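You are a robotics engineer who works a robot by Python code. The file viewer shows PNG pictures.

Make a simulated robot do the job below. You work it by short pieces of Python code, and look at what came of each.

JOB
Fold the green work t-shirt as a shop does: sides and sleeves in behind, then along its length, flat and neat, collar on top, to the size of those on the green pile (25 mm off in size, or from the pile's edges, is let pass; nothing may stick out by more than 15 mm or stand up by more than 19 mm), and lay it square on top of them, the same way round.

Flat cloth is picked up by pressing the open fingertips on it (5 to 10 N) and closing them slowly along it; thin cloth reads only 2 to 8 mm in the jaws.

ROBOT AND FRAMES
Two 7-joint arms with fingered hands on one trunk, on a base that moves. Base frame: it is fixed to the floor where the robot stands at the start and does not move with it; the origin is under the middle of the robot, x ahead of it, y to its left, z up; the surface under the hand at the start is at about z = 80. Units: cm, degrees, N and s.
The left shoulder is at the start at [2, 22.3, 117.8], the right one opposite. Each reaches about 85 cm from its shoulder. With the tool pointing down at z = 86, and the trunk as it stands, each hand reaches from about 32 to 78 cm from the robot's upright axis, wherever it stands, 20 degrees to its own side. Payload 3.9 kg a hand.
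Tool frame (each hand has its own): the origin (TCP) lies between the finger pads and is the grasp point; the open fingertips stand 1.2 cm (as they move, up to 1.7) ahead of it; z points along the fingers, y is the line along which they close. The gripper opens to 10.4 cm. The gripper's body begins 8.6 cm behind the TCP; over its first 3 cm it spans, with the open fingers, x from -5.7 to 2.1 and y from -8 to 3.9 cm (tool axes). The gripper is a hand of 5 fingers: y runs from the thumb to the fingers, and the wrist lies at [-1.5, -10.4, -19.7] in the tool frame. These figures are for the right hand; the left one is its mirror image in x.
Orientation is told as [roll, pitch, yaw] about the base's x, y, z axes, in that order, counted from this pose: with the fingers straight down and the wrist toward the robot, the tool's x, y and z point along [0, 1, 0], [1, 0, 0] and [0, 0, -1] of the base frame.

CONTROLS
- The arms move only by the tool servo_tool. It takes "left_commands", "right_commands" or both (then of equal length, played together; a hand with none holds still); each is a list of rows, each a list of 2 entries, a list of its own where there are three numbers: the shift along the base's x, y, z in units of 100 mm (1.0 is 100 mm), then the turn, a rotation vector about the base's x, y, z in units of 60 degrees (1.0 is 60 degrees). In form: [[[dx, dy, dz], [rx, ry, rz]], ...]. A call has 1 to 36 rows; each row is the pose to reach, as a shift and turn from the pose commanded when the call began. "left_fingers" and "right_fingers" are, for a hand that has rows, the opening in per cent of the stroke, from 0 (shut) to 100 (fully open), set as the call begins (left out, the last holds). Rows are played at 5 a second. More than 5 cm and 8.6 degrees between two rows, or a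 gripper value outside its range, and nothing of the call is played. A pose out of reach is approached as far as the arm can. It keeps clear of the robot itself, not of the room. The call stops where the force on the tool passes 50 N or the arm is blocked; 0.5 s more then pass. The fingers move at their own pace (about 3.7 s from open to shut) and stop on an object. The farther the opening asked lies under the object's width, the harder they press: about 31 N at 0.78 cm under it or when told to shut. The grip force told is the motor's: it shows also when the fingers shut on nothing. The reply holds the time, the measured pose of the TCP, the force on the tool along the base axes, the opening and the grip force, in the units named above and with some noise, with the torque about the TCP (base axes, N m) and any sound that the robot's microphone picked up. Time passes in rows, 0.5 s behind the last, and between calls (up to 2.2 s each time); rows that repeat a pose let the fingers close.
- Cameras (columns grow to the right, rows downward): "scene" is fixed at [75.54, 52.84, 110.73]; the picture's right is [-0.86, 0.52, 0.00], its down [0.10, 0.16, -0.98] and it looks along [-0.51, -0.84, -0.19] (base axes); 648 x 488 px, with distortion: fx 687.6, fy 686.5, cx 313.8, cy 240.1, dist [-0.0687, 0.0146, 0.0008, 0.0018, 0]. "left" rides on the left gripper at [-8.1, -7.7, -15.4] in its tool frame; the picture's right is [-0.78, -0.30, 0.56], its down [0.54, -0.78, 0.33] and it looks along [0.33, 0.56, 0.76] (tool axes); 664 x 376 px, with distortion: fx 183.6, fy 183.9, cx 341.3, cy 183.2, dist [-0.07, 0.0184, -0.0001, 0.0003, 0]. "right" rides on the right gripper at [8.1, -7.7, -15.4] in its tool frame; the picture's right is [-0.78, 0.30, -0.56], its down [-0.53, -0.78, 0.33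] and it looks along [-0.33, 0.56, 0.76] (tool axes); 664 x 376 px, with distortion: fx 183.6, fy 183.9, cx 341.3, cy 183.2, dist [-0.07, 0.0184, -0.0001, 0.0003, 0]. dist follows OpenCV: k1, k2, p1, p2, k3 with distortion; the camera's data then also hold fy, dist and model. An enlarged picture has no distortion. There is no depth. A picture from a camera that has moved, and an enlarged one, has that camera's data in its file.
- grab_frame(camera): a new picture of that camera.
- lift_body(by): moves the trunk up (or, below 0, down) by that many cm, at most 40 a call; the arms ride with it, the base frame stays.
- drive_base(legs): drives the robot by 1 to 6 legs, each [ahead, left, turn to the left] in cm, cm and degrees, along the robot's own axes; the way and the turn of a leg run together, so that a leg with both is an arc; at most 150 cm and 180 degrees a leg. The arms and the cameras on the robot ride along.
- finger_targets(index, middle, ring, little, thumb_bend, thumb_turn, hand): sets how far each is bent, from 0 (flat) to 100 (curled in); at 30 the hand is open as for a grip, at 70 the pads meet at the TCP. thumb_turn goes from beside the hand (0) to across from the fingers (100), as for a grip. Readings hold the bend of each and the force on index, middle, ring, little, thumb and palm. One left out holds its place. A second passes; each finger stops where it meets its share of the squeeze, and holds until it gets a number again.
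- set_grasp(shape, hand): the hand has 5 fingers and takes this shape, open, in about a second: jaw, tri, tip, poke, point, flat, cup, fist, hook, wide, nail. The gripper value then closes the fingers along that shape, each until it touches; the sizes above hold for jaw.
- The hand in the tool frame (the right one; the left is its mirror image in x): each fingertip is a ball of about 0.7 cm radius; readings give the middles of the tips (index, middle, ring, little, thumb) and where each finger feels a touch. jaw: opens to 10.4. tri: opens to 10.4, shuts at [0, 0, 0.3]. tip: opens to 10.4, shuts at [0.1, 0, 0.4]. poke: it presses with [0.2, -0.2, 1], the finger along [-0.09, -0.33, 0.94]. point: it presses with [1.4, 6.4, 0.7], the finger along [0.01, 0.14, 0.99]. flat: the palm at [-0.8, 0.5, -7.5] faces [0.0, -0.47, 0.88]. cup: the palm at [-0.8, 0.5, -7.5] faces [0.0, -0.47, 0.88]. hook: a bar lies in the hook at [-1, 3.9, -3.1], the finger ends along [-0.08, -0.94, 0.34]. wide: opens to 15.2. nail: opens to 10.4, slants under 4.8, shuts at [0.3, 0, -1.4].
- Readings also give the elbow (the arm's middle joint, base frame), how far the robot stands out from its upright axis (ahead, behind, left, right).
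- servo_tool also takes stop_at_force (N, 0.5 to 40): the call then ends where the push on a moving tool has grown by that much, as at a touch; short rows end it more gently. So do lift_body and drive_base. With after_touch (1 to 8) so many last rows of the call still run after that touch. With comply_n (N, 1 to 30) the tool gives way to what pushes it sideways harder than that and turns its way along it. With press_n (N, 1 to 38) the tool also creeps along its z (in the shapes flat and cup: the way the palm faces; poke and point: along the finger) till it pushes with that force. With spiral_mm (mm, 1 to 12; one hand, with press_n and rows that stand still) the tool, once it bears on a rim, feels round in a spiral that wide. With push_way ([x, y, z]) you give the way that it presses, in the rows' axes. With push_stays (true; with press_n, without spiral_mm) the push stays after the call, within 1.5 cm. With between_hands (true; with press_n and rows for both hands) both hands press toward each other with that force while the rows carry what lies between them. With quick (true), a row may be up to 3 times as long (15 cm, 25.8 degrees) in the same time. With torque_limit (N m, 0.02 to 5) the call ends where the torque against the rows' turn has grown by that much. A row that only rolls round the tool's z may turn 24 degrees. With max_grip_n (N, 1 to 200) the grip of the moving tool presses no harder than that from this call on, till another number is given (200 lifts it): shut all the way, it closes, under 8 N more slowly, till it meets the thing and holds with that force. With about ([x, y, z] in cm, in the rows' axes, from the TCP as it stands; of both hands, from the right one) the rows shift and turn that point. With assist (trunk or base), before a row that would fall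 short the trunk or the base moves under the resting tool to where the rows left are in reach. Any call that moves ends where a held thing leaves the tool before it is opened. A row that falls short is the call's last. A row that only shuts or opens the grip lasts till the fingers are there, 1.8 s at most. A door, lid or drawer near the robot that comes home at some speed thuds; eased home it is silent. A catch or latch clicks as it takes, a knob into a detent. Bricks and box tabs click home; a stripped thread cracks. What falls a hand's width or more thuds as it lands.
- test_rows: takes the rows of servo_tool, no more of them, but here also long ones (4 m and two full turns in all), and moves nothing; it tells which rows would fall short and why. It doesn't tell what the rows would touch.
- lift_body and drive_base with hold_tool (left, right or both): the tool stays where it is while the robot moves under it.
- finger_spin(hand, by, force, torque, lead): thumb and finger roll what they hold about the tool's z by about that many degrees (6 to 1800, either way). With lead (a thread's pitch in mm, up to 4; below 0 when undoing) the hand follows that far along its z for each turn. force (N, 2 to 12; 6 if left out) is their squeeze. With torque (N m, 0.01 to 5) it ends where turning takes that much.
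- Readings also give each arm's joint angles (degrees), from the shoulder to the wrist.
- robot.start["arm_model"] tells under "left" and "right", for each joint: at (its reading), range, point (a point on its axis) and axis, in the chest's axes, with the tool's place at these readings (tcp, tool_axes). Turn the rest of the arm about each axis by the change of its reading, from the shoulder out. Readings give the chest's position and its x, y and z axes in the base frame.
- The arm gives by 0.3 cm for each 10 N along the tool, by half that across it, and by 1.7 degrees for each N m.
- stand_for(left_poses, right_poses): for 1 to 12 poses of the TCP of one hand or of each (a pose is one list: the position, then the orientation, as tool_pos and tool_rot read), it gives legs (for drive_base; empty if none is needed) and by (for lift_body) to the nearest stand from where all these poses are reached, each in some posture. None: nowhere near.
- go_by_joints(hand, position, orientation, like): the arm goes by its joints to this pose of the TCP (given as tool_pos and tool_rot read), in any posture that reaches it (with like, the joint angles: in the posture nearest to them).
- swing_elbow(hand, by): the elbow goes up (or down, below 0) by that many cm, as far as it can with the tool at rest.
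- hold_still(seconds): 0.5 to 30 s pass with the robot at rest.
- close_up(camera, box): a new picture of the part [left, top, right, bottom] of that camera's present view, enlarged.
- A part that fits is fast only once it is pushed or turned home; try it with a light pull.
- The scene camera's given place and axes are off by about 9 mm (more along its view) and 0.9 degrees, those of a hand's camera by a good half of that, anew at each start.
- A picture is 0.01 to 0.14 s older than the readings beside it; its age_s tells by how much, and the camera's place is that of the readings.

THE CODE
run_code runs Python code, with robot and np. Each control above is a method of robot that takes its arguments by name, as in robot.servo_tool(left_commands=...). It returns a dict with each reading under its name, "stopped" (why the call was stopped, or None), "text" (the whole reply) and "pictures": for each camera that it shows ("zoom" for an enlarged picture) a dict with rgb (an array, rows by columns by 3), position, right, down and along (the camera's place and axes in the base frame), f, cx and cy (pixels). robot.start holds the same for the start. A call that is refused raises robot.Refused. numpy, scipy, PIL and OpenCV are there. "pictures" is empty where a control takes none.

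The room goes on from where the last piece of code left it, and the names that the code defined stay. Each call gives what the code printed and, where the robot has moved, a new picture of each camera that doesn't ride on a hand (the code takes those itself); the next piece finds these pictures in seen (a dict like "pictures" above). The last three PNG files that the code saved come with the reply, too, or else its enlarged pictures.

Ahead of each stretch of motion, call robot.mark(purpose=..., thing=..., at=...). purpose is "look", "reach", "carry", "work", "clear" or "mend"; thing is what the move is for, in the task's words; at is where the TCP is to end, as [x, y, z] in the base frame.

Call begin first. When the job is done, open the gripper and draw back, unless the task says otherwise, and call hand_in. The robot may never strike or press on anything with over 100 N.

Request:
begin()

```text
The code runs in /workdir/runs/start0.
clock: 0.0
left_tool_pos: [49.92, 15.82, 106.5]
left_tool_rot: [0.0, 0.1, 0.0]
left_force: [0.0, 0.0, 0.0]
left_ft_torque: [0.0, 0.0, 0.0]
left_grip_width: 10.38
left_grip_force: 0.1
left_shape: jaw
left_bend: [30.0, 30.0, 30.0, 30.0, 30.0, 97.0]
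left_finger forces: [0.0, 0.0, 0.0, 0.0, 0.0, 0.1]
left_fingertips: [[-0.62, 5.76, 0.27], [1.13, 5.94, 0.39], [2.77, 6.08, 0.1], [4.32, 5.73, -1.93], [0.1, -5.9, 0.18]]
left_joint angles: [81.8, 41.1, -60.8, 112.0, 56.6, -97.1, 59.6]
left_elbow: [27.6, 42.5, 114.2]
right_tool_pos: [39.65, -26.36, 107.06]
right_tool_rot: [-0.2, -0.1, -0.1]
right_force: [0.0, 0.0, 0.0]
right_ft_torque: [0.0, 0.0, 0.0]
right_grip_width: 10.38
right_grip_force: 0.1
right_shape: jaw
right_bend: [30.0, 30.0, 30.0, 30.0, 30.0, 97.0]
right_finger forces: [0.0, 0.1, 0.0, 0.1, 0.0, 0.0]
right_fingertips: [[0.51, 5.84, 0.35], [-1.13, 5.94, 0.51], [-2.83, 5.87, -0.05], [-4.35, 5.7, -1.89], [0.09, -5.87, 0.27]]
right_joint angles: [51.7, 49.4, -17.4, 132.8, 58.2, -115.0, 46.5]
right_elbow: [19.9, -46.8, 105.2]
trunk travel left (down, up): [-29.4, 9.8]
robot x, y, heading: [-0.09, -0.3, -0.1]
stands out: [58.0, 37.0, 50.0, 55.0]
chest position: [-1.83, -0.05, 117.91]
chest axes: [[0.9993, 0.0, -0.0371], [0.0, 1.0, 0.0004], [0.0371, -0.0004, 0.9993]]
at 0 s; pictures: scene
```

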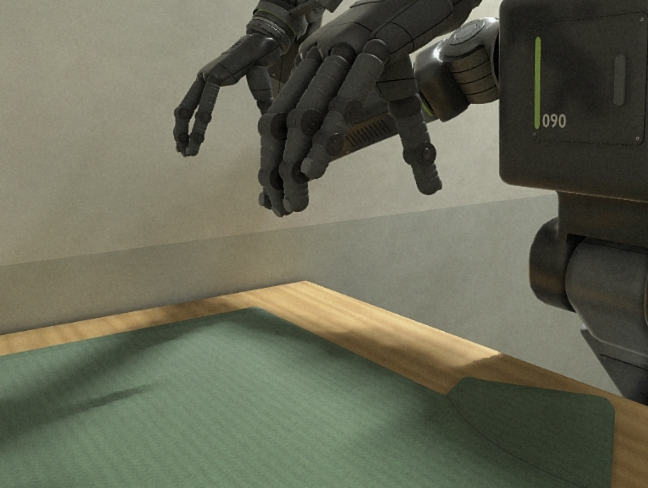

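```python
from PIL import Image
import os
print(os.getcwd())
print(robot.start.keys())
def save(p,name,scale=1):
    im=Image.fromarray(p['rgb'])
    if scale!=1: im=im.resize((int(im.width*scale),int(im.height*scale)),Image.LANCZOS)
    im.save(name)
P={}
for c in ['left','right','scene']:
    r=robot.grab_frame(camera=c)
    p=r['pictures'][c]; P[c]=p
    print(c,{k:v for k,v in p.items() if k!='rgb'})
    save(p,c+'.png',2)
print(robot.start['arm_model'])
```

```text
/workdir/runs/start0
dict_keys(['stopped', 'text', 'clock', 'left_tool_pos', 'left_tool_rot', 'left_force', 'left_ft_torque', 'left_grip_width', 'left_grip_force', 'left_shape', 'left_bend', 'left_finger forces', 'left_fingertips', 'left_joint angles', 'left_elbow', 'right_tool_pos', 'right_tool_rot', 'right_force', 'right_ft_torque', 'right_grip_width', 'right_grip_force', 'right_shape', 'right_bend', 'right_finger forces', 'right_fingertips', 'right_joint angles', 'right_elbow', 'trunk travel left (down, up)', 'robot x, y, heading', 'stands out', 'chest position', 'chest axes', 'pictures', 'arm_model'])
left {'position': array([ 42.21,   7.76, 121.92]), 'right': array([-0.2975, -0.7758, -0.5565]), 'down': array([-0.7762,  0.536 , -0.3322]), 'along': array([ 0.556 ,  0.3331, -0.7616]), 'f': 183.6, 'cx': 341.3, 'cy': 183.2, 'fy': 183.9, 'dist': array([-0.07  ,  0.0184, -0.0001,  0.0003,  0.    ]), 'model': 'radial', 'age_s': 0.03}
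right {'position': array([ 31.95, -18.2 , 122.43]), 'right': array([ 0.2921, -0.7751,  0.5604]), 'down': array([-0.7776, -0.5336, -0.3326]), 'along': array([ 0.5568, -0.3386, -0.7585]), 'f': 183.6, 'cx': 341.3, 'cy': 183.2, 'fy': 183.9, 'dist': array([-0.07  ,  0.0184, -0.0001,  0.0003,  0.    ]), 'model': 'radial', 'age_s': 0.046}
scene {'position': array([ 75.54,  52.84, 110.73]), 'right': array([-0.8565,  0.5162,  0.    ]), 'down': array([ 0.0977,  0.162 , -0.9819]), 'along': array([-0.5069, -0.841 , -0.1892]), 'f': 687.6, 'cx': 313.8, 'cy': 240.1, 'fy': 686.5, 'dist': array([-0.0687,  0.0146,  0.0008,  0.0018,  0.    ]), 'model': 'radial', 'age_s': 0.046}
{'left': {'at': [81.82, 41.11, -60.81, 111.98, 56.59, -97.1, 59.61], 'range': [[-66.0, 170.0], [-23.0, 147.0], [-147.0, 147.0], [2.0, 144.0], [-164.0, 164.0], [-115.0, 115.0], [-172.0, 172.0]], 'point': [[3.87, 15.4, 0.05], [3.87, 22.35, 0.05], [11.2, 28.81, -1.0], [29.58, 42.58, -2.64], [34.46, 35.02, 1.46], [40.86, 17.42, 9.94], [44.33, 17.42, 5.67]], 'axis': [[0.0, -1.0, 0.0004], [0.1412, 0.0004, 0.99], [-0.7459, -0.6574, 0.1067], [0.1941, -0.3678, -0.9094], [-0.3116, 0.8559, -0.4127], [-0.6696, -0.5059, -0.5437], [-0.6305, 0.0004, 0.7762]], 'slides': [False, False, False, False, False, False, False], 'tcp': [52.02, 15.91, -9.39], 'tool_axes': [[0.0002, 1.0, -0.0003], [0.9993, -0.0002, 0.0365], [0.0365, -0.0003, -0.9993]]}, 'right': {'at': [51.71, 49.44, -17.43, 132.79, 58.17, -114.98, 46.46], 'range': [[-66.0, 170.0], [-23.0, 147.0], [-147.0, 147.0], [2.0, 144.0], [-164.0, 164.0], [-115.0, 115.0], [-172.0, 172.0]], 'point': [[3.87, -15.31, 0.07], [3.87, -22.26, 0.07], [8.89, -29.73, -3.88], [22.14, -46.76, -11.89], [26.04, -41.23, -4.68], [30.51, -27.68, 10.12], [33.99, -27.7, 5.86]], 'axis': [[0.0, -1.0, 0.0004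], [-0.6188, -0.0003, -0.7856], [0.5108, -0.7599, -0.402], [-0.3841, -0.6201, 0.684], [0.2174, 0.6593, 0.7198], [0.5598, -0.6883, 0.4614], [0.633, -0.0041, -0.7741]], 'slides': [False, False, False, False, False, False, False], 'tcp': [41.73, -26.27, -9.18], 'tool_axes': [[0.002, 1.0, -0.0036], [0.9992, -0.0019, 0.0397], [0.0397, -0.0037, -0.9992]]}}
at 0 s; pictures: left.png, right.png, scene.png
```

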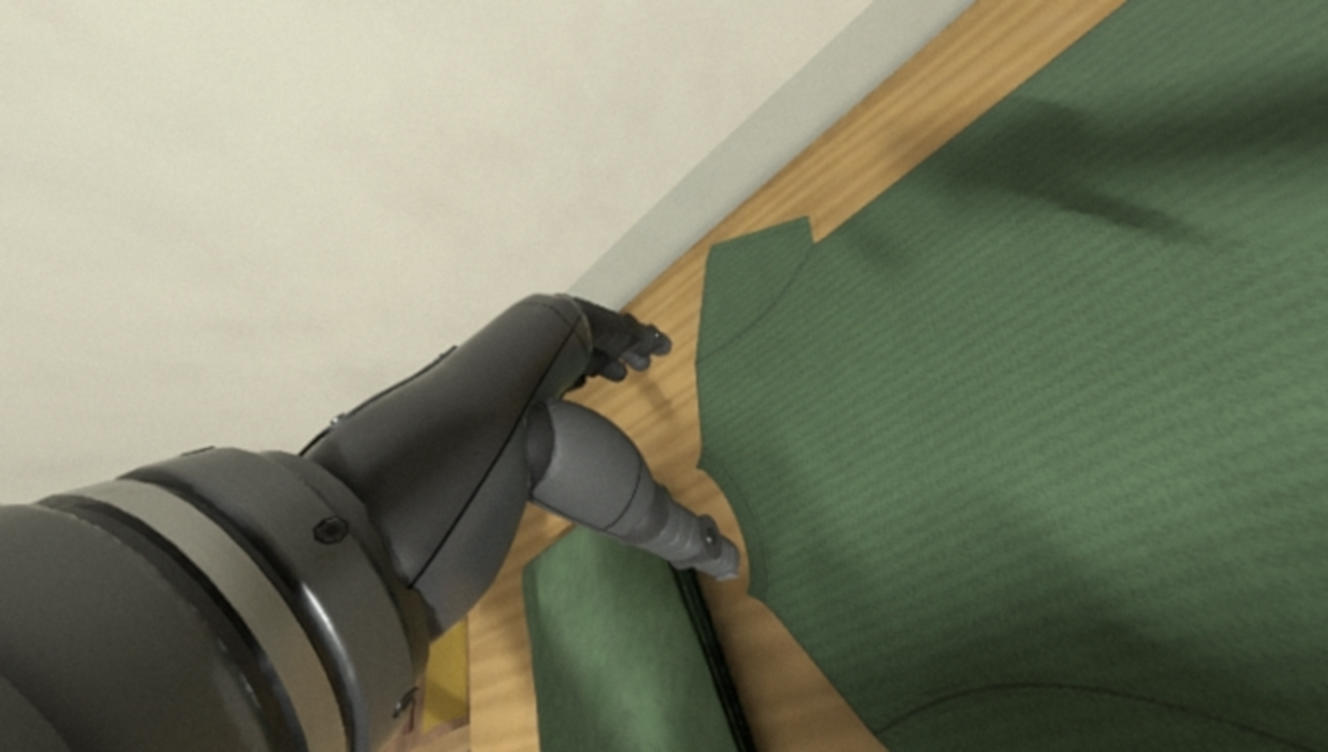

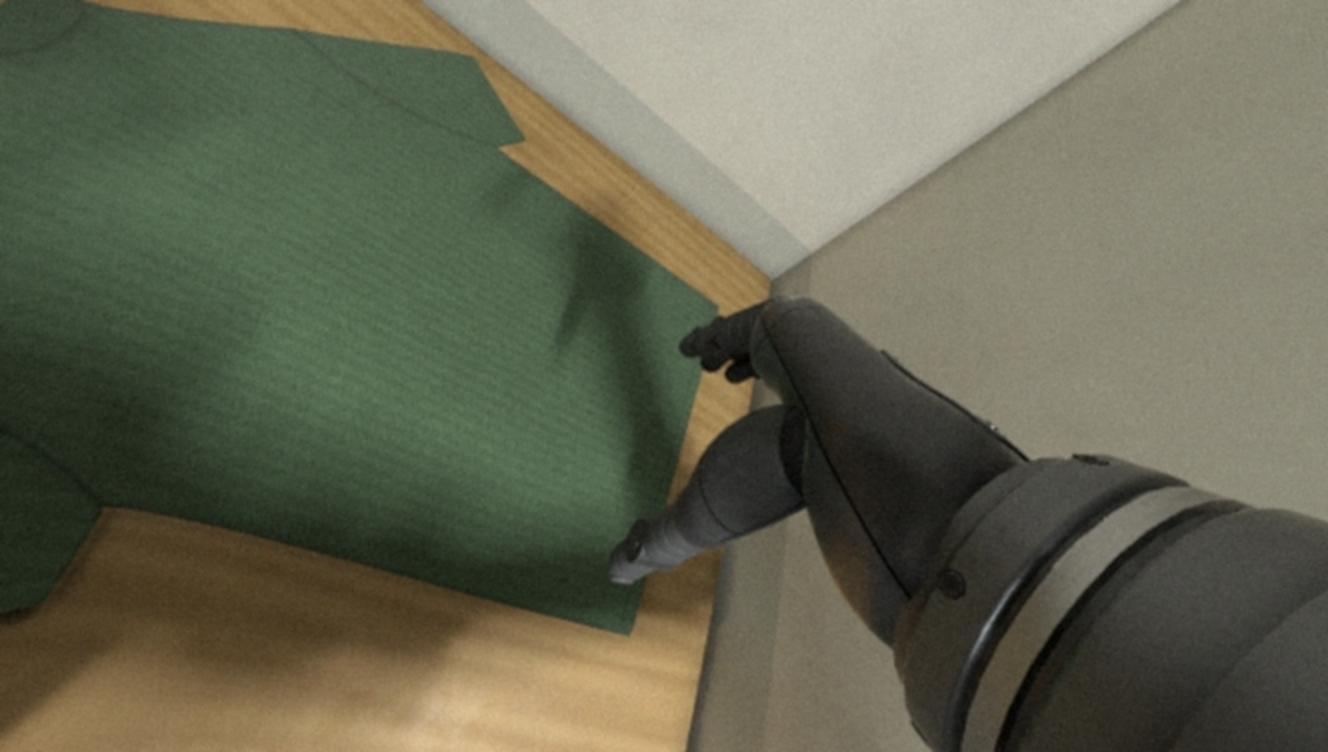

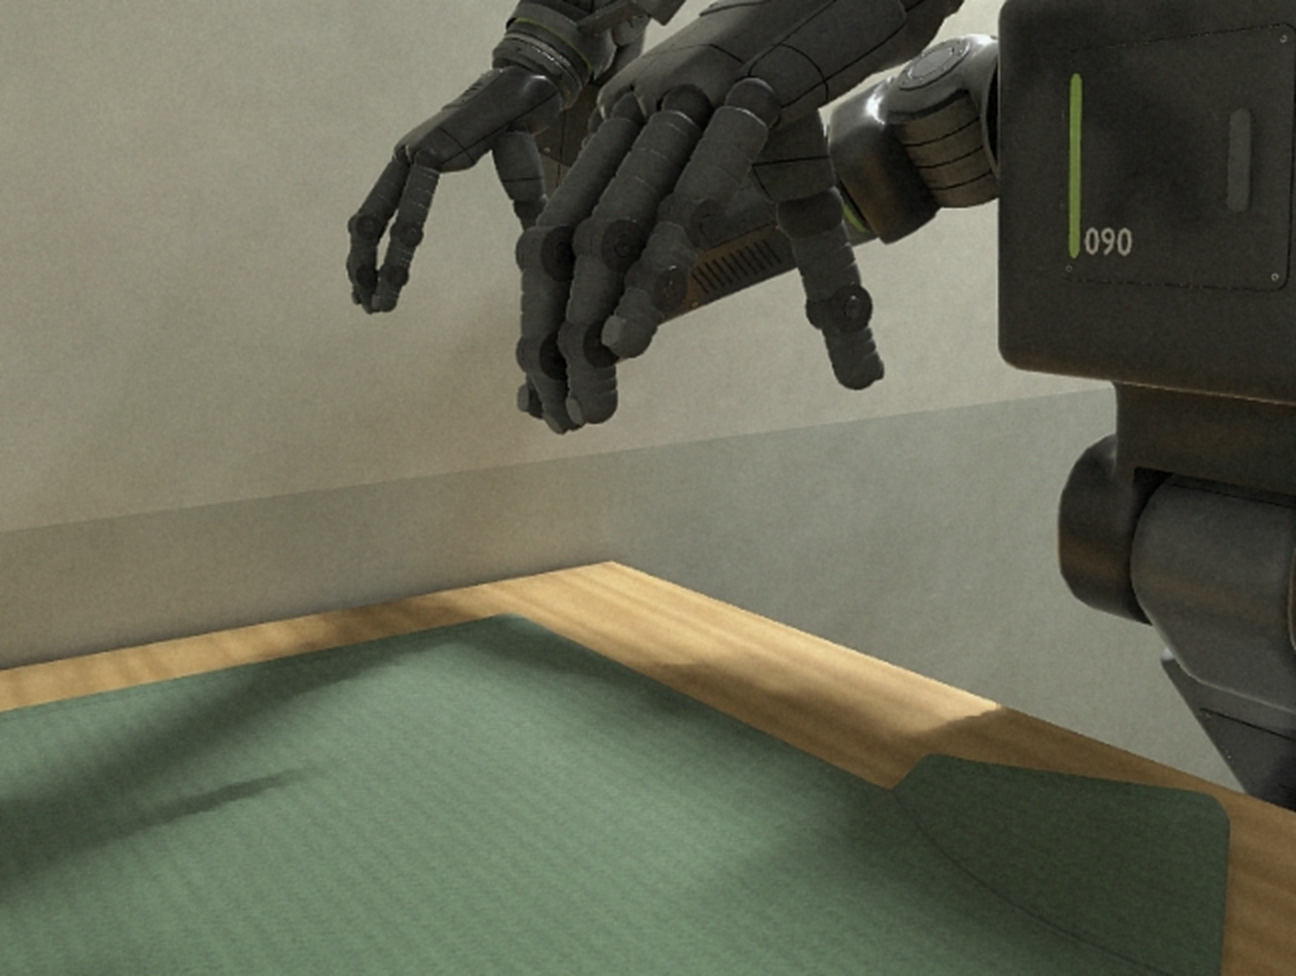

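```python
import cv2
from PIL import ImageDraw
def Kd(p):
    K=np.array([[p['f'],0,p['cx']],[0,p.get('fy',p['f']),p['cy']],[0,0,1.]])
    d=np.array(p.get('dist',np.zeros(5)),float) if p.get('dist',None) is not None else np.zeros(5)
    return K,d
def Rm(p): return np.array([p['right'],p['down'],p['along']],float)
def proj(p,X):
    X=np.asarray(X,float).reshape(-1,3)
    c=(X-np.asarray(p['position']))@Rm(p).T
    K,d=Kd(p)
    z=np.where(c[:,2]>1e-3,c[:,2],np.nan)
    x=c[:,0]/z;y=c[:,1]/z;r2=x*x+y*y
    k=1+d[0]*r2+d[1]*r2**2+d[4]*r2**3
    xd=x*k+2*d[2]*x*y+d[3]*(r2+2*x*x); yd=y*k+d[2]*(r2+2*y*y)+2*d[3]*x*y
    return np.stack([K[0,0]*xd+K[0,2],K[1,1]*yd+K[1,2]],1)
def ray(p,uv):
    K,d=Kd(p)
    uv=np.asarray(uv,float).reshape(-1,1,2)
    n=cv2.undistortPointsIter(uv,K,d,None,None,(cv2.TERM_CRITERIA_COUNT|cv2.TERM_CRITERIA_EPS,100,1e-9)).reshape(-1,2)
    v=np.c_[n,np.ones(len(n))]@Rm(p)
    return v/np.linalg.norm(v,axis=1)[:,None]
def unproj(p,uv,z=80):
    v=ray(p,uv);o=np.asarray(p['position'],float)
    t=(z-o[2])/v[:,2]
    return o+v*t[:,None]
def tri(obs):
    A=np.zeros((3,3));b=np.zeros(3);L=[]
    for p,uv in obs:
        v=ray(p,uv)[0];o=np.asarray(p['position'],float)
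        M=np.eye(3)-np.outer(v,v);A+=M;b+=M@o;L.append((M,o))
    X=np.linalg.solve(A,b)
    return X,[round(float(np.linalg.norm(M@(X-o))),2) for M,o in L]
def ortho(p,z=80,xr=(10,110),yr=(-65,75),s=8,grid=10,name=None,gain=1.0):
    # picture: up=+x, left=+y
    H=int((xr[1]-xr[0])*s);W=int((yr[1]-yr[0])*s)
    xs=xr[1]-(np.arange(H)+.5)/s; ys=yr[1]-(np.arange(W)+.5)/s
    Y,X=np.meshgrid(ys,xs)
    uv=proj(p,np.stack([X.ravel(),Y.ravel(),np.full(X.size,z)],1))
    uv=np.nan_to_num(uv,nan=-1e4).clip(-1e4,1e4).astype(np.float32)
    im=cv2.remap(p['rgb'],uv[:,0].reshape(H,W),uv[:,1].reshape(H,W),cv2.INTER_CUBIC)
    im=(im.astype(float)*gain).clip(0,255).astype(np.uint8)
    I=Image.fromarray(im)
    if grid:
        D=ImageDraw.Draw(I,'RGBA')
        for x in np.arange(np.ceil(xr[0]/grid)*grid,xr[1]+.01,grid):
            r=(xr[1]-x)*s;D.line([(0,r),(W,r)],fill=(255,255,255,70));D.text((2,r+1),'x%g'%x,fill=(255,255,0,255))
        for y in np.arange(np.ceil(yr[0]/grid)*grid,yr[1]+.01,grid):
            c=(yr[1]-y)*s;D.line([(c,0),(c,H)],fill=(255,255,255,70));D.text((c+2,2),'y%g'%y,fill=(255,255,0,255))
    if name:I.save(name)
    return I
for c in P: ortho(P[c],name='o_'+c+'.png',gain=1.3)
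P0=dict(P)
```

```text
at 0 s; pictures: o_left.png, o_right.png, o_scene.png
```

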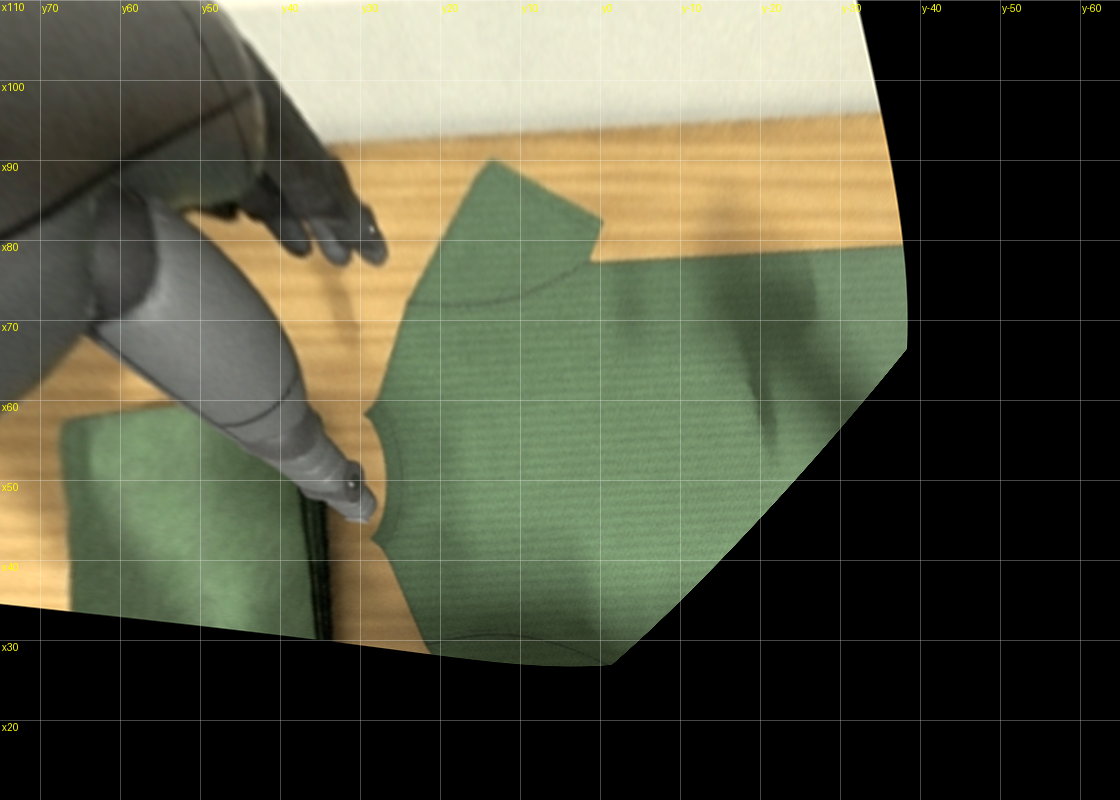

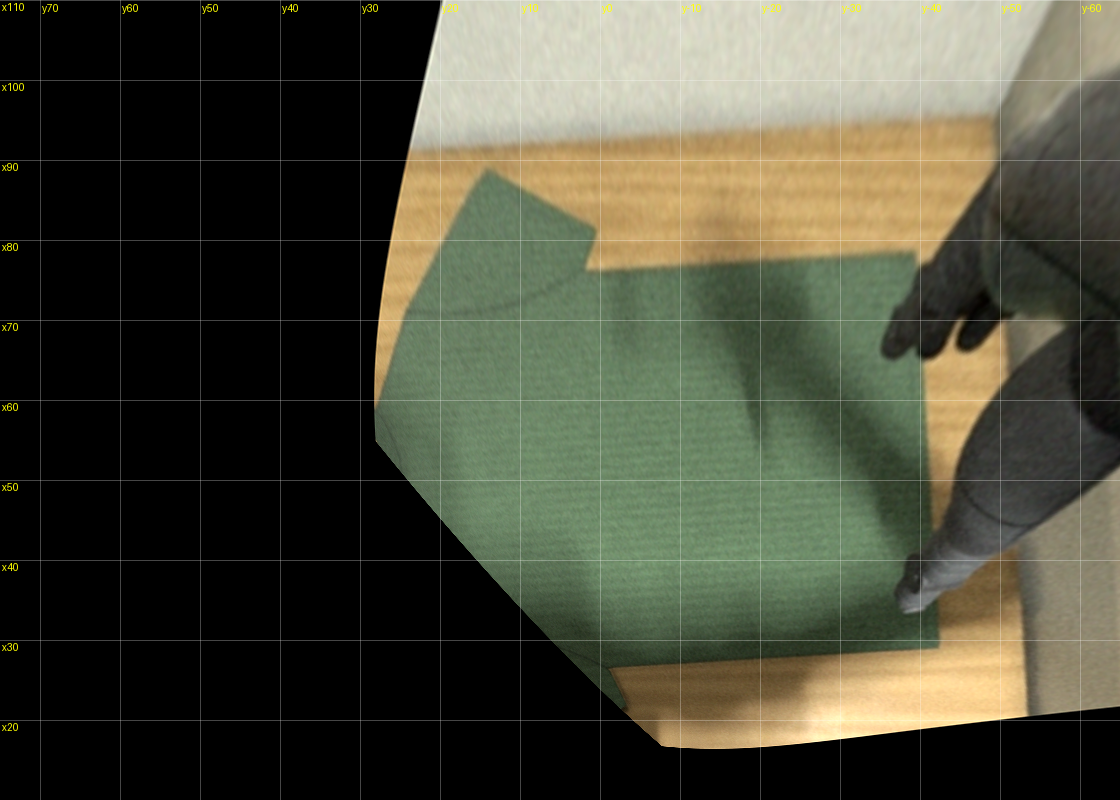

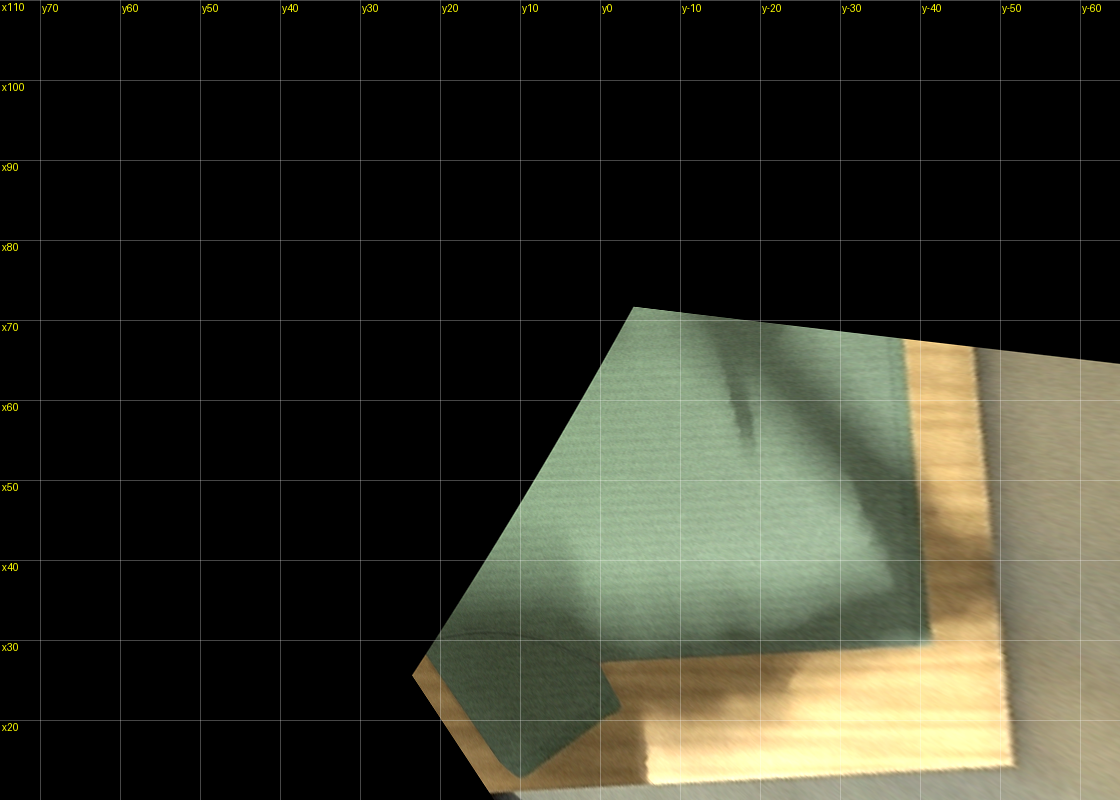

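```python
r=robot.close_up(camera='left',box=[200,230,420,376]); z1=r['pictures']['zoom']; save(z1,'z1.png',1.5); print({k:v for k,v in z1.items() if k!='rgb'},z1['rgb'].shape)
r=robot.close_up(camera='left',box=[320,200,460,330]); z2=r['pictures']['zoom']; save(z2,'z2.png',1.5)
r=robot.close_up(camera='right',box=[0,0,140,90]); z3=r['pictures']['zoom']; save(z3,'z3.png',1.5)
```

```text
{'position': array([ 42.21,   7.76, 121.92]), 'right': array([-0.2975, -0.7758, -0.5565]), 'down': array([-0.7762,  0.536 , -0.3322]), 'along': array([ 0.556 ,  0.3331, -0.7616]), 'f': 433.9, 'cx': 411.9, 'cy': -111.3, 'age_s': 0.03} (377, 664, 3)
at 0 s; pictures: z1.png, z2.png, z3.png
```

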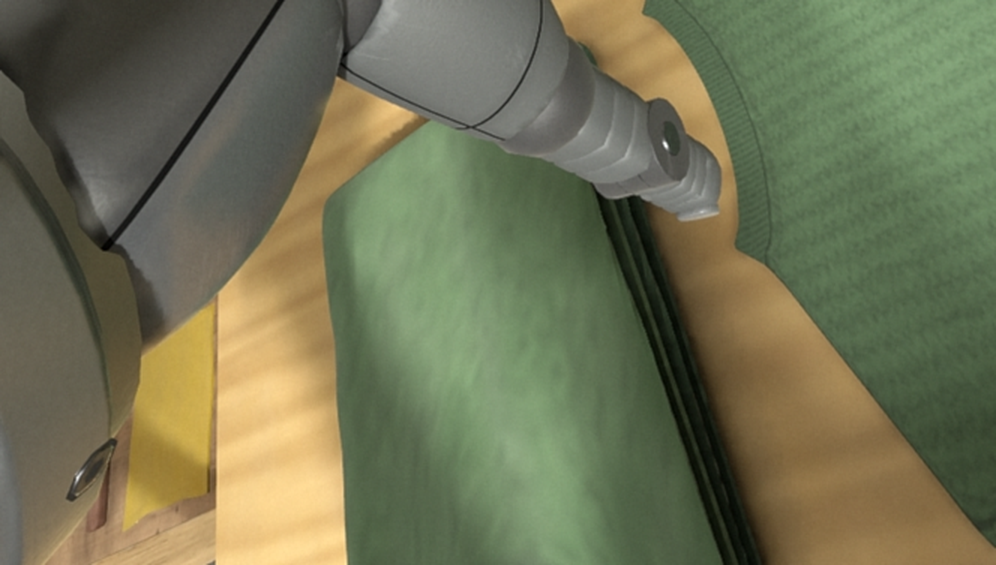

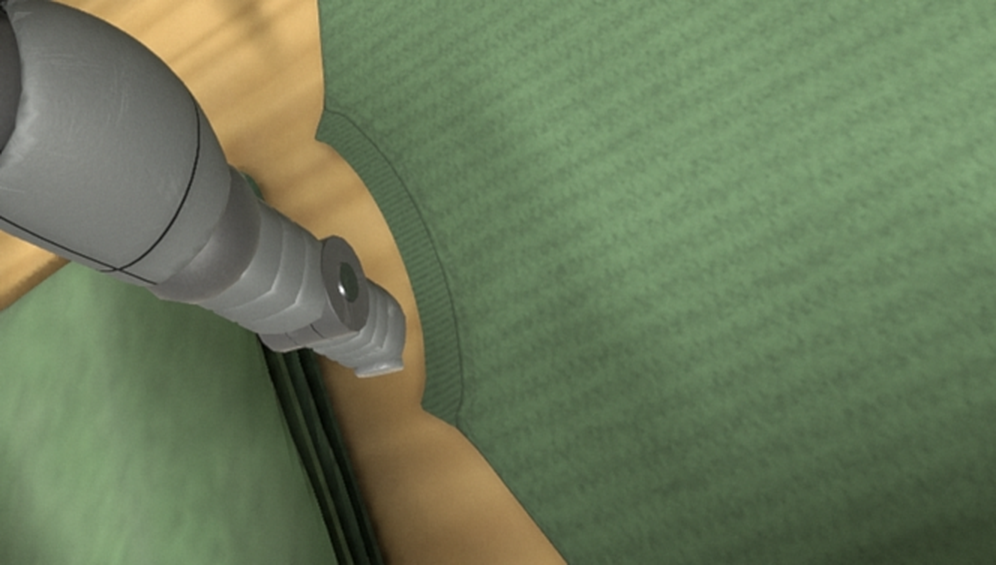

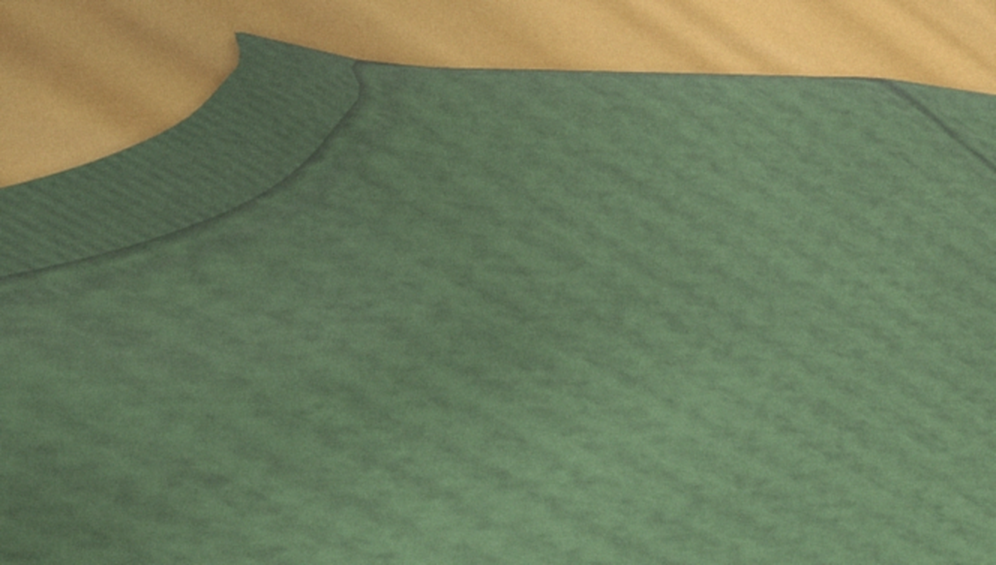

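```python
from scipy.spatial.transform import Rotation as Ro, Slerp
R0=np.array([[0,1,0],[1,0,0],[0,0,-1.]]).T
def rot(e): return Ro.from_euler('xyz',e,degrees=True)
def toolR(e): return rot(e).as_matrix()@R0
last=robot.start
CMD={h:(np.array(last[h+'_tool_pos'],float),rot(last[h+'_tool_rot'])) for h in ['left','right']}
def sync(r,hands=('left','right')):
    for h in hands: CMD[h]=(np.array(r[h+'_tool_pos'],float),rot(r[h+'_tool_rot']))
def asrot(e): return e if isinstance(e,Ro) else rot(e)
def rows_of(h,poses):
    p0,r0=CMD[h]
    return [[list(map(float,(np.array(p,float)-p0)/10)),list(map(float,(asrot(e)*r0.inv()).as_rotvec(degrees=True)/60))] for p,e in poses]
def show(r,keys=('tool_pos','tool_rot','force','grip_width','grip_force'),hands=('left','right')):
    print('t',r.get('clock'),'stopped',r.get('stopped'))
    for h in hands: print(' ',h,{k:r.get(h+'_'+k) for k in keys})
def test(left=None,right=None):
    kw={}
    if left: kw['left_commands']=rows_of('left',left)
    if right: kw['right_commands']=rows_of('right',right)
    r=robot.test_rows(**kw); return r
r=test(left=[([42,58,110],[0,0,0])]); print(r)
for x in [76,80,84,88]:
    print(x,test(left=[([x,12,81],[0,0,0])])['text'])
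print(test(right=[([77,-37,81],[0,0,0])])['text'])
print(robot.stand_for(left_poses=[[88,12,81,0,0,0],[42,10,82,0,0,0]],right_poses=[[78,-37,81,0,0,0],[57,-38,82,0,0,0]]))
```

```text
{'stopped': None, 'text': 'every row is in reach\nleft fingertips at the last pose, as now bent (base frame): [[47.7, 57.4, 109.8], [47.8, 59.1, 109.7], [47.9, 60.8, 110.1], [47.6, 62.3, 112.0], [36.0, 58.0, 109.9]]', 'every row is in reach': '', 'left fingertips at the last pose, as now bent (base frame)': [[47.7, 57.4, 109.8], [47.8, 59.1, 109.7], [47.9, 60.8, 110.1], [47.6, 62.3, 112.0], [36.0, 58.0, 109.9]], 'pictures': {}}
76 left hand would fall short: row 1 (row 1: the arm is stretched; short by 3.5 cm and 0.0 degrees; the last pose is in reach with the trunk moved by -20.0 cm; with assist the robot looks for a place from which the rows are in reach)
left fingertips at the last pose, as now bent (base frame): [[81.7, 11.4, 80.8], [81.8, 13.1, 80.7], [81.9, 14.8, 81.1], [81.6, 16.3, 83.0], [70.0, 12.0, 80.9]]
80 left hand would fall short: row 1 (row 1: the arm is stretched; short by 7.8 cm and 0.0 degrees; the last pose is in reach with the trunk moved by -15.0 cm; with assist the robot looks for a place from which the rows are in reach)
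left fingertips at the last pose, as now bent (base frame): [[85.7, 11.4, 80.8], [85.8, 13.1, 80.7], [85.9, 14.8, 81.1], [85.6, 16.3, 83.0], [74.0, 12.0, 80.9]]
84 left hand would fall short: row 1 (row 1: the arm is stretched; short by 11.9 cm and 0.0 degrees; the last pose is in reach with the trunk moved by -25.0 cm; with assist the robot looks for a place from which the rows are in reach)
left fingertips at the last pose, as now bent (base frame): [[89.7, 11.4, 80.8], [89.8, 13.1, 80.7], [89.9, 14.8, 81.1], [89.6, 16.3, 83.0], [78.0, 12.0, 80.9]]
88 left hand would fall short: row 1 (row 1: the arm is stretched; short by 16.0 cm and 0.0 degrees; no clear posture reaches the last pose from here; it does with the base 20.0 cm ahead and 0.0 to the left; with assist the robot looks for a place from which the rows are in reach)
left fingertips at the last pose, as now bent (base frame): [[93.7, 11.4, 80.8], [93.8, 13.1, 80.7], [93.9, 14.8, 81.1], [93.6, 16.3, 83.0], [82.0, 12.0, 80.9]]
right hand would fall short: row 1 (row 1: the arm is stretched; short by 5.7 cm and 0.0 degrees; the last pose is in reach with the trunk moved by -25.0 cm; with assist the robot looks for a place from which the rows are in reach)
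right fingertips at the last pose, as now bent (base frame): [[82.7, -36.4, 80.8], [82.8, -38.1, 80.7], [82.8, -39.8, 81.1], [82.6, -41.3, 83.0], [71.0, -37.0, 80.9]]
{'stopped': None, 'text': 'legs: None\nby: None', 'legs': None, 'by': None, 'pictures': {}}
at 0 s; pictures: scene
```

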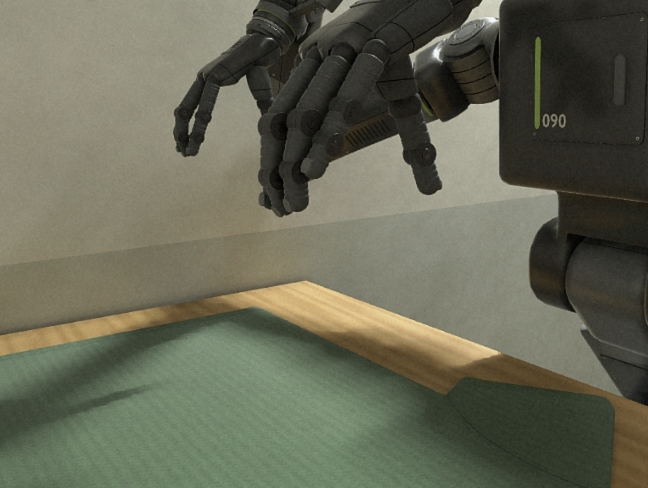

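```python
from scipy.interpolate import PchipInterpolator, CubicSpline
def ease(n):
    t=np.arange(1,n+1)/n
    return 0.5*t+0.5*(0.5-0.5*np.cos(np.pi*t))
def path(h,wps,n,start=None,u=None,easing=True):
    """smooth path through waypoints [(pos,rot)], n rows"""
    p0,r0=start if start is not None else CMD[h]
    ps=np.array([p0]+[w[0] for w in wps],float); rs=Ro.concatenate([asrot(r0)]+[asrot(w[1]) for w in wps])
    if u is None:
        d=np.linalg.norm(np.diff(ps,axis=0),axis=1)/5
        a=np.array([(rs[i+1]*rs[i].inv()).magnitude() for i in range(len(ps)-1)])*180/np.pi/8.6
        u=np.r_[0,np.cumsum(np.maximum(np.maximum(d,a),1e-3))]; u/=u[-1]
    u=np.array(u,float)
    t=ease(n) if easing else np.arange(1,n+1)/n
    t=np.clip(t,0,1)
    pp=PchipInterpolator(u,ps)(t); rr=Slerp(u,rs)(t)
    return [(pp[i],rr[i]) for i in range(n)]
def chk(h,poses):
    p,r=CMD[h];m=[0,0]
    for q,s in poses:
        s=asrot(s);m[0]=max(m[0],np.linalg.norm(np.array(q)-p));m[1]=max(m[1],(s*r.inv()).magnitude()*180/np.pi);p,r=np.array(q,float),s
    return np.round(m,2)
LOG=[]
def go(left=None,right=None,quiet=False,**kw):
    global last
    if left: kw['left_commands']=rows_of('left',left)
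    if right: kw['right_commands']=rows_of('right',right)
    r=robot.servo_tool(**kw); last=r; LOG.append(r['text'])
    for h,ps in (('left',left),('right',right)):
        if ps:
            tp,tr=np.array(ps[-1][0],float),asrot(ps[-1][1])
            if r['stopped'] or 'press_n' in kw or np.linalg.norm(tp-np.array(r[h+'_tool_pos']))>0.6: sync(r,[h])
            else: CMD[h]=(tp,tr)
    if not quiet: show(r)
    return r
def pics(cams=('left','right')):
    return {c:robot.grab_frame(camera=c)['pictures'][c] for c in cams}
L=path('left',[([42,58,110],[0,0,0])],12); print(chk('left',L))
robot.mark(purpose='look',thing='green pile',at=[42,58,110])
r=go(left=L); print(r['text'])
P1=pics(('left',)); save(P1['left'],'left.png',2)
ortho(P1['left'],z=84,xr=(5,100),yr=(10,110),s=10,name='o_left.png',gain=1.2)
```

```text
[4.58 0.01]
t 3.5 stopped None
  left {'tool_pos': [41.89, 58.04, 110.08], 'tool_rot': [-0.1, 0.1, 0.0], 'force': [0.3, 0.2, 0.0], 'grip_width': 10.38, 'grip_force': 0.0}
  right {'tool_pos': [39.57, -26.18, 107.13], 'tool_rot': [-0.2, -0.1, -0.1], 'force': [0.2, 0.0, 0.0], 'grip_width': 10.38, 'grip_force': 0.1}
clock: 3.5
left_tool_pos: [41.89, 58.04, 110.08]
left_tool_rot: [-0.1, 0.1, 0.0]
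left_force: [0.3, 0.2, 0.0]
left_ft_torque: [-0.02, 0.04, -0.02]
left_grip_width: 10.38
left_grip_force: 0.0
left_shape: jaw
left_bend: [30.0, 30.0, 30.0, 30.0, 30.0, 97.0]
left_finger forces: [0.1, 0.0, 0.0, 0.0, 0.0, 0.0]
left_fingertips: [[-0.62, 5.76, 0.27], [1.13, 5.94, 0.39], [2.77, 6.08, 0.1], [4.32, 5.73, -1.93], [0.1, -5.9, 0.18]]
left_joint angles: [68.1, 90.4, -44.0, 85.8, 91.5, -75.2, -4.6]
left_elbow: [3.7, 55.1, 118.7]
right_tool_pos: [39.57, -26.18, 107.13]
right_tool_rot: [-0.2, -0.1, -0.1]
right_force: [0.2, 0.0, 0.0]
right_ft_torque: [0.02, 0.02, 0.0]
right_grip_width: 10.38
right_grip_force: 0.1
right_shape: jaw
right_bend: [30.0, 30.0, 30.0, 30.0, 30.0, 97.0]
right_finger forces: [0.0, 0.0, 0.1, 0.1, 0.0, 0.0]
right_fingertips: [[0.51, 5.84, 0.35], [-1.13, 5.94, 0.51], [-2.83, 5.87, -0.05], [-4.35, 5.7, -1.89], [0.09, -5.87, 0.27]]
right_joint angles: [51.7, 49.4, -17.5, 132.7, 58.2, -115.0, 46.4]
right_elbow: [19.9, -46.8, 105.2]
left joints allow a turn about the tool's z of: [70.0, -80.0]
trunk travel left (down, up): [-29.4, 9.8]
robot x, y, heading: [-0.09, -0.3, -0.1]
stands out: [50.0, 37.0, 64.0, 55.0]
chest position: [-1.95, 0.13, 117.91]
chest axes: [[0.9994, 0.0, -0.036], [0.0, 1.0, -0.0011], [0.036, 0.0011, 0.9993]]
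at 4 s; pictures: scene, left.png, o_left.png
```

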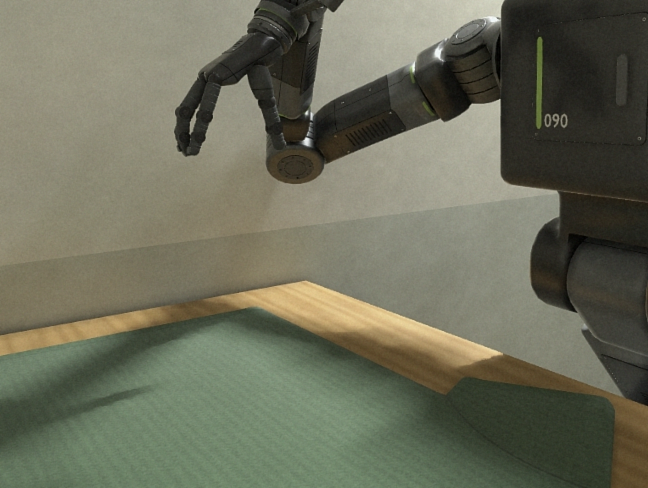

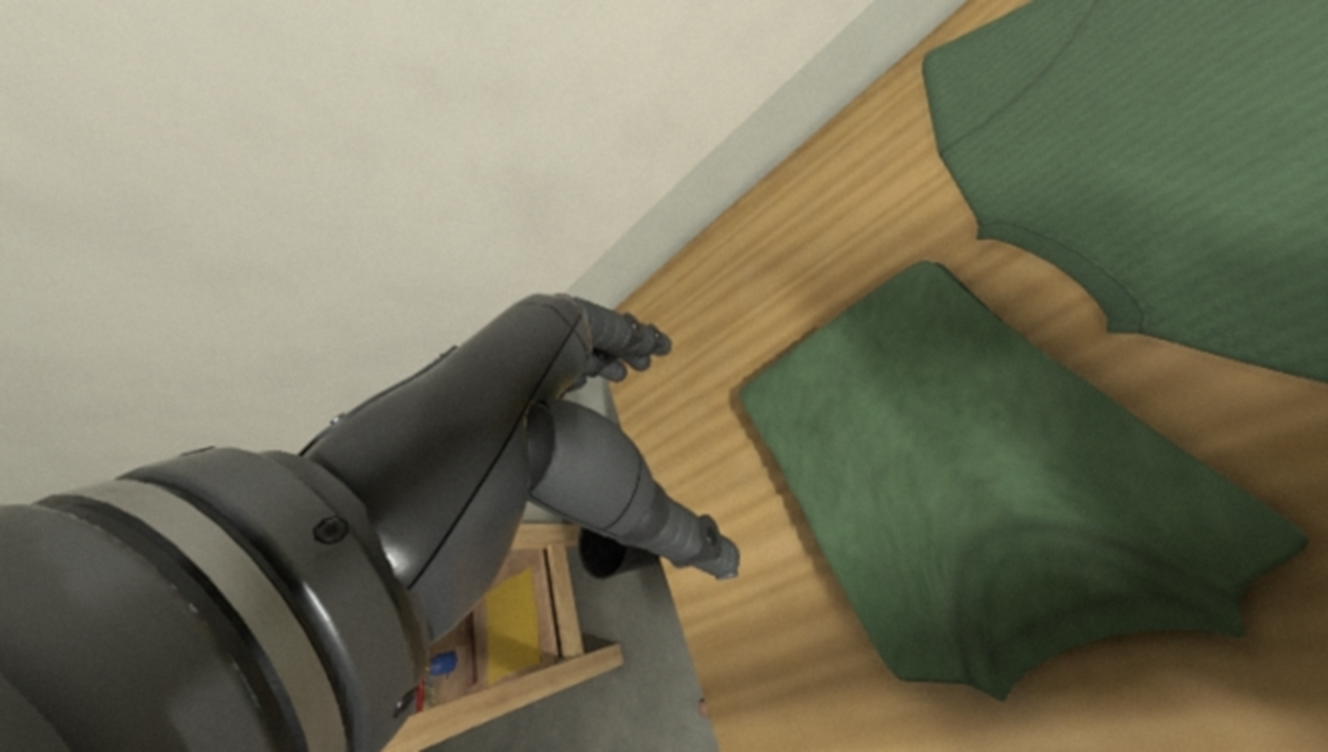

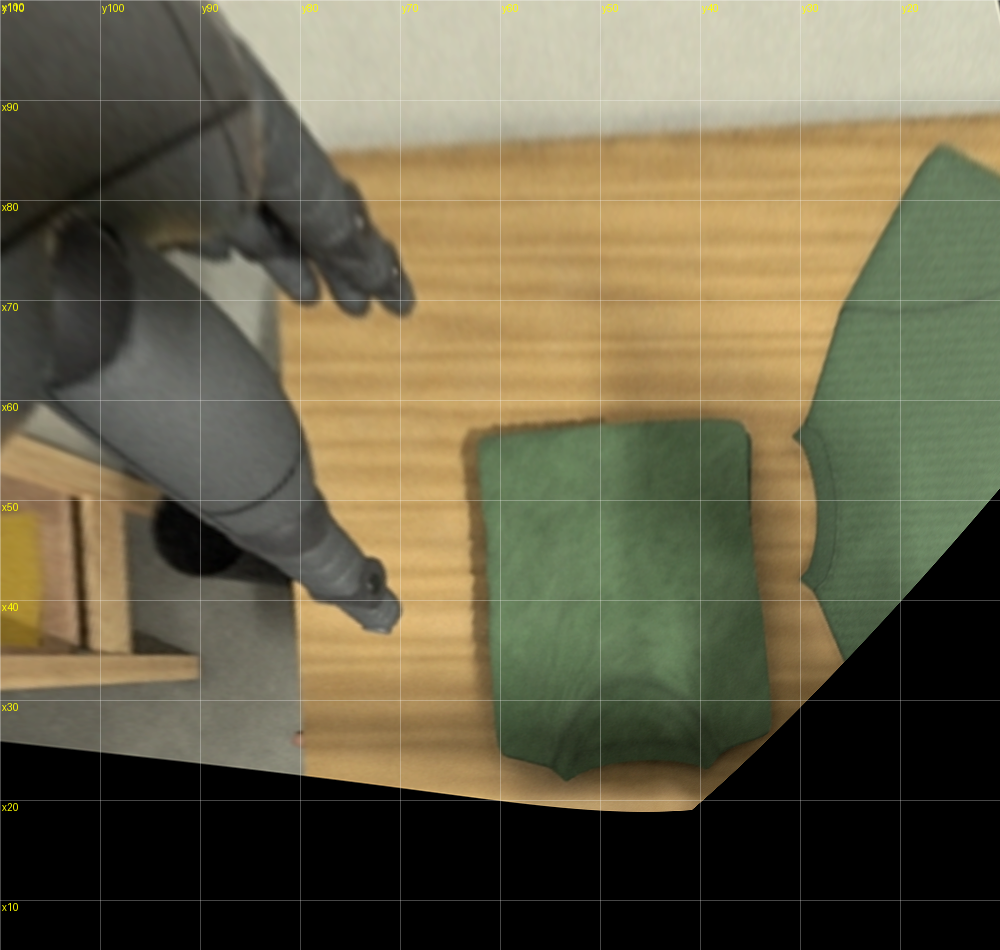

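```python
r=robot.close_up(camera='left',box=[360,110,664,376]); zp=r['pictures']['zoom']; save(zp,'z1.png',2)
r=robot.close_up(camera='left',box=[360,110,520,240]); zp2=r['pictures']['zoom']; 
r=robot.close_up(camera='left',box=[430,230,664,376]); zp3=r['pictures']['zoom']; 
A=ortho(zp,z=84,xr=(18,64),yr=(28,68),s=20,grid=5,gain=1.4)
B=ortho(z1,z=84,xr=(18,64),yr=(28,68),s=20,grid=5,gain=1.4)
def hcat(ims,name):
    W=sum(i.width for i in ims);H=max(i.height for i in ims);I=Image.new('RGB',(W,H));x=0
    for i in ims:I.paste(i,(x,0));x+=i.width
    I.save(name)
hcat([A,B],'o_left.png')
```

```text
at 4 s; pictures: z1.png, o_left.png
```

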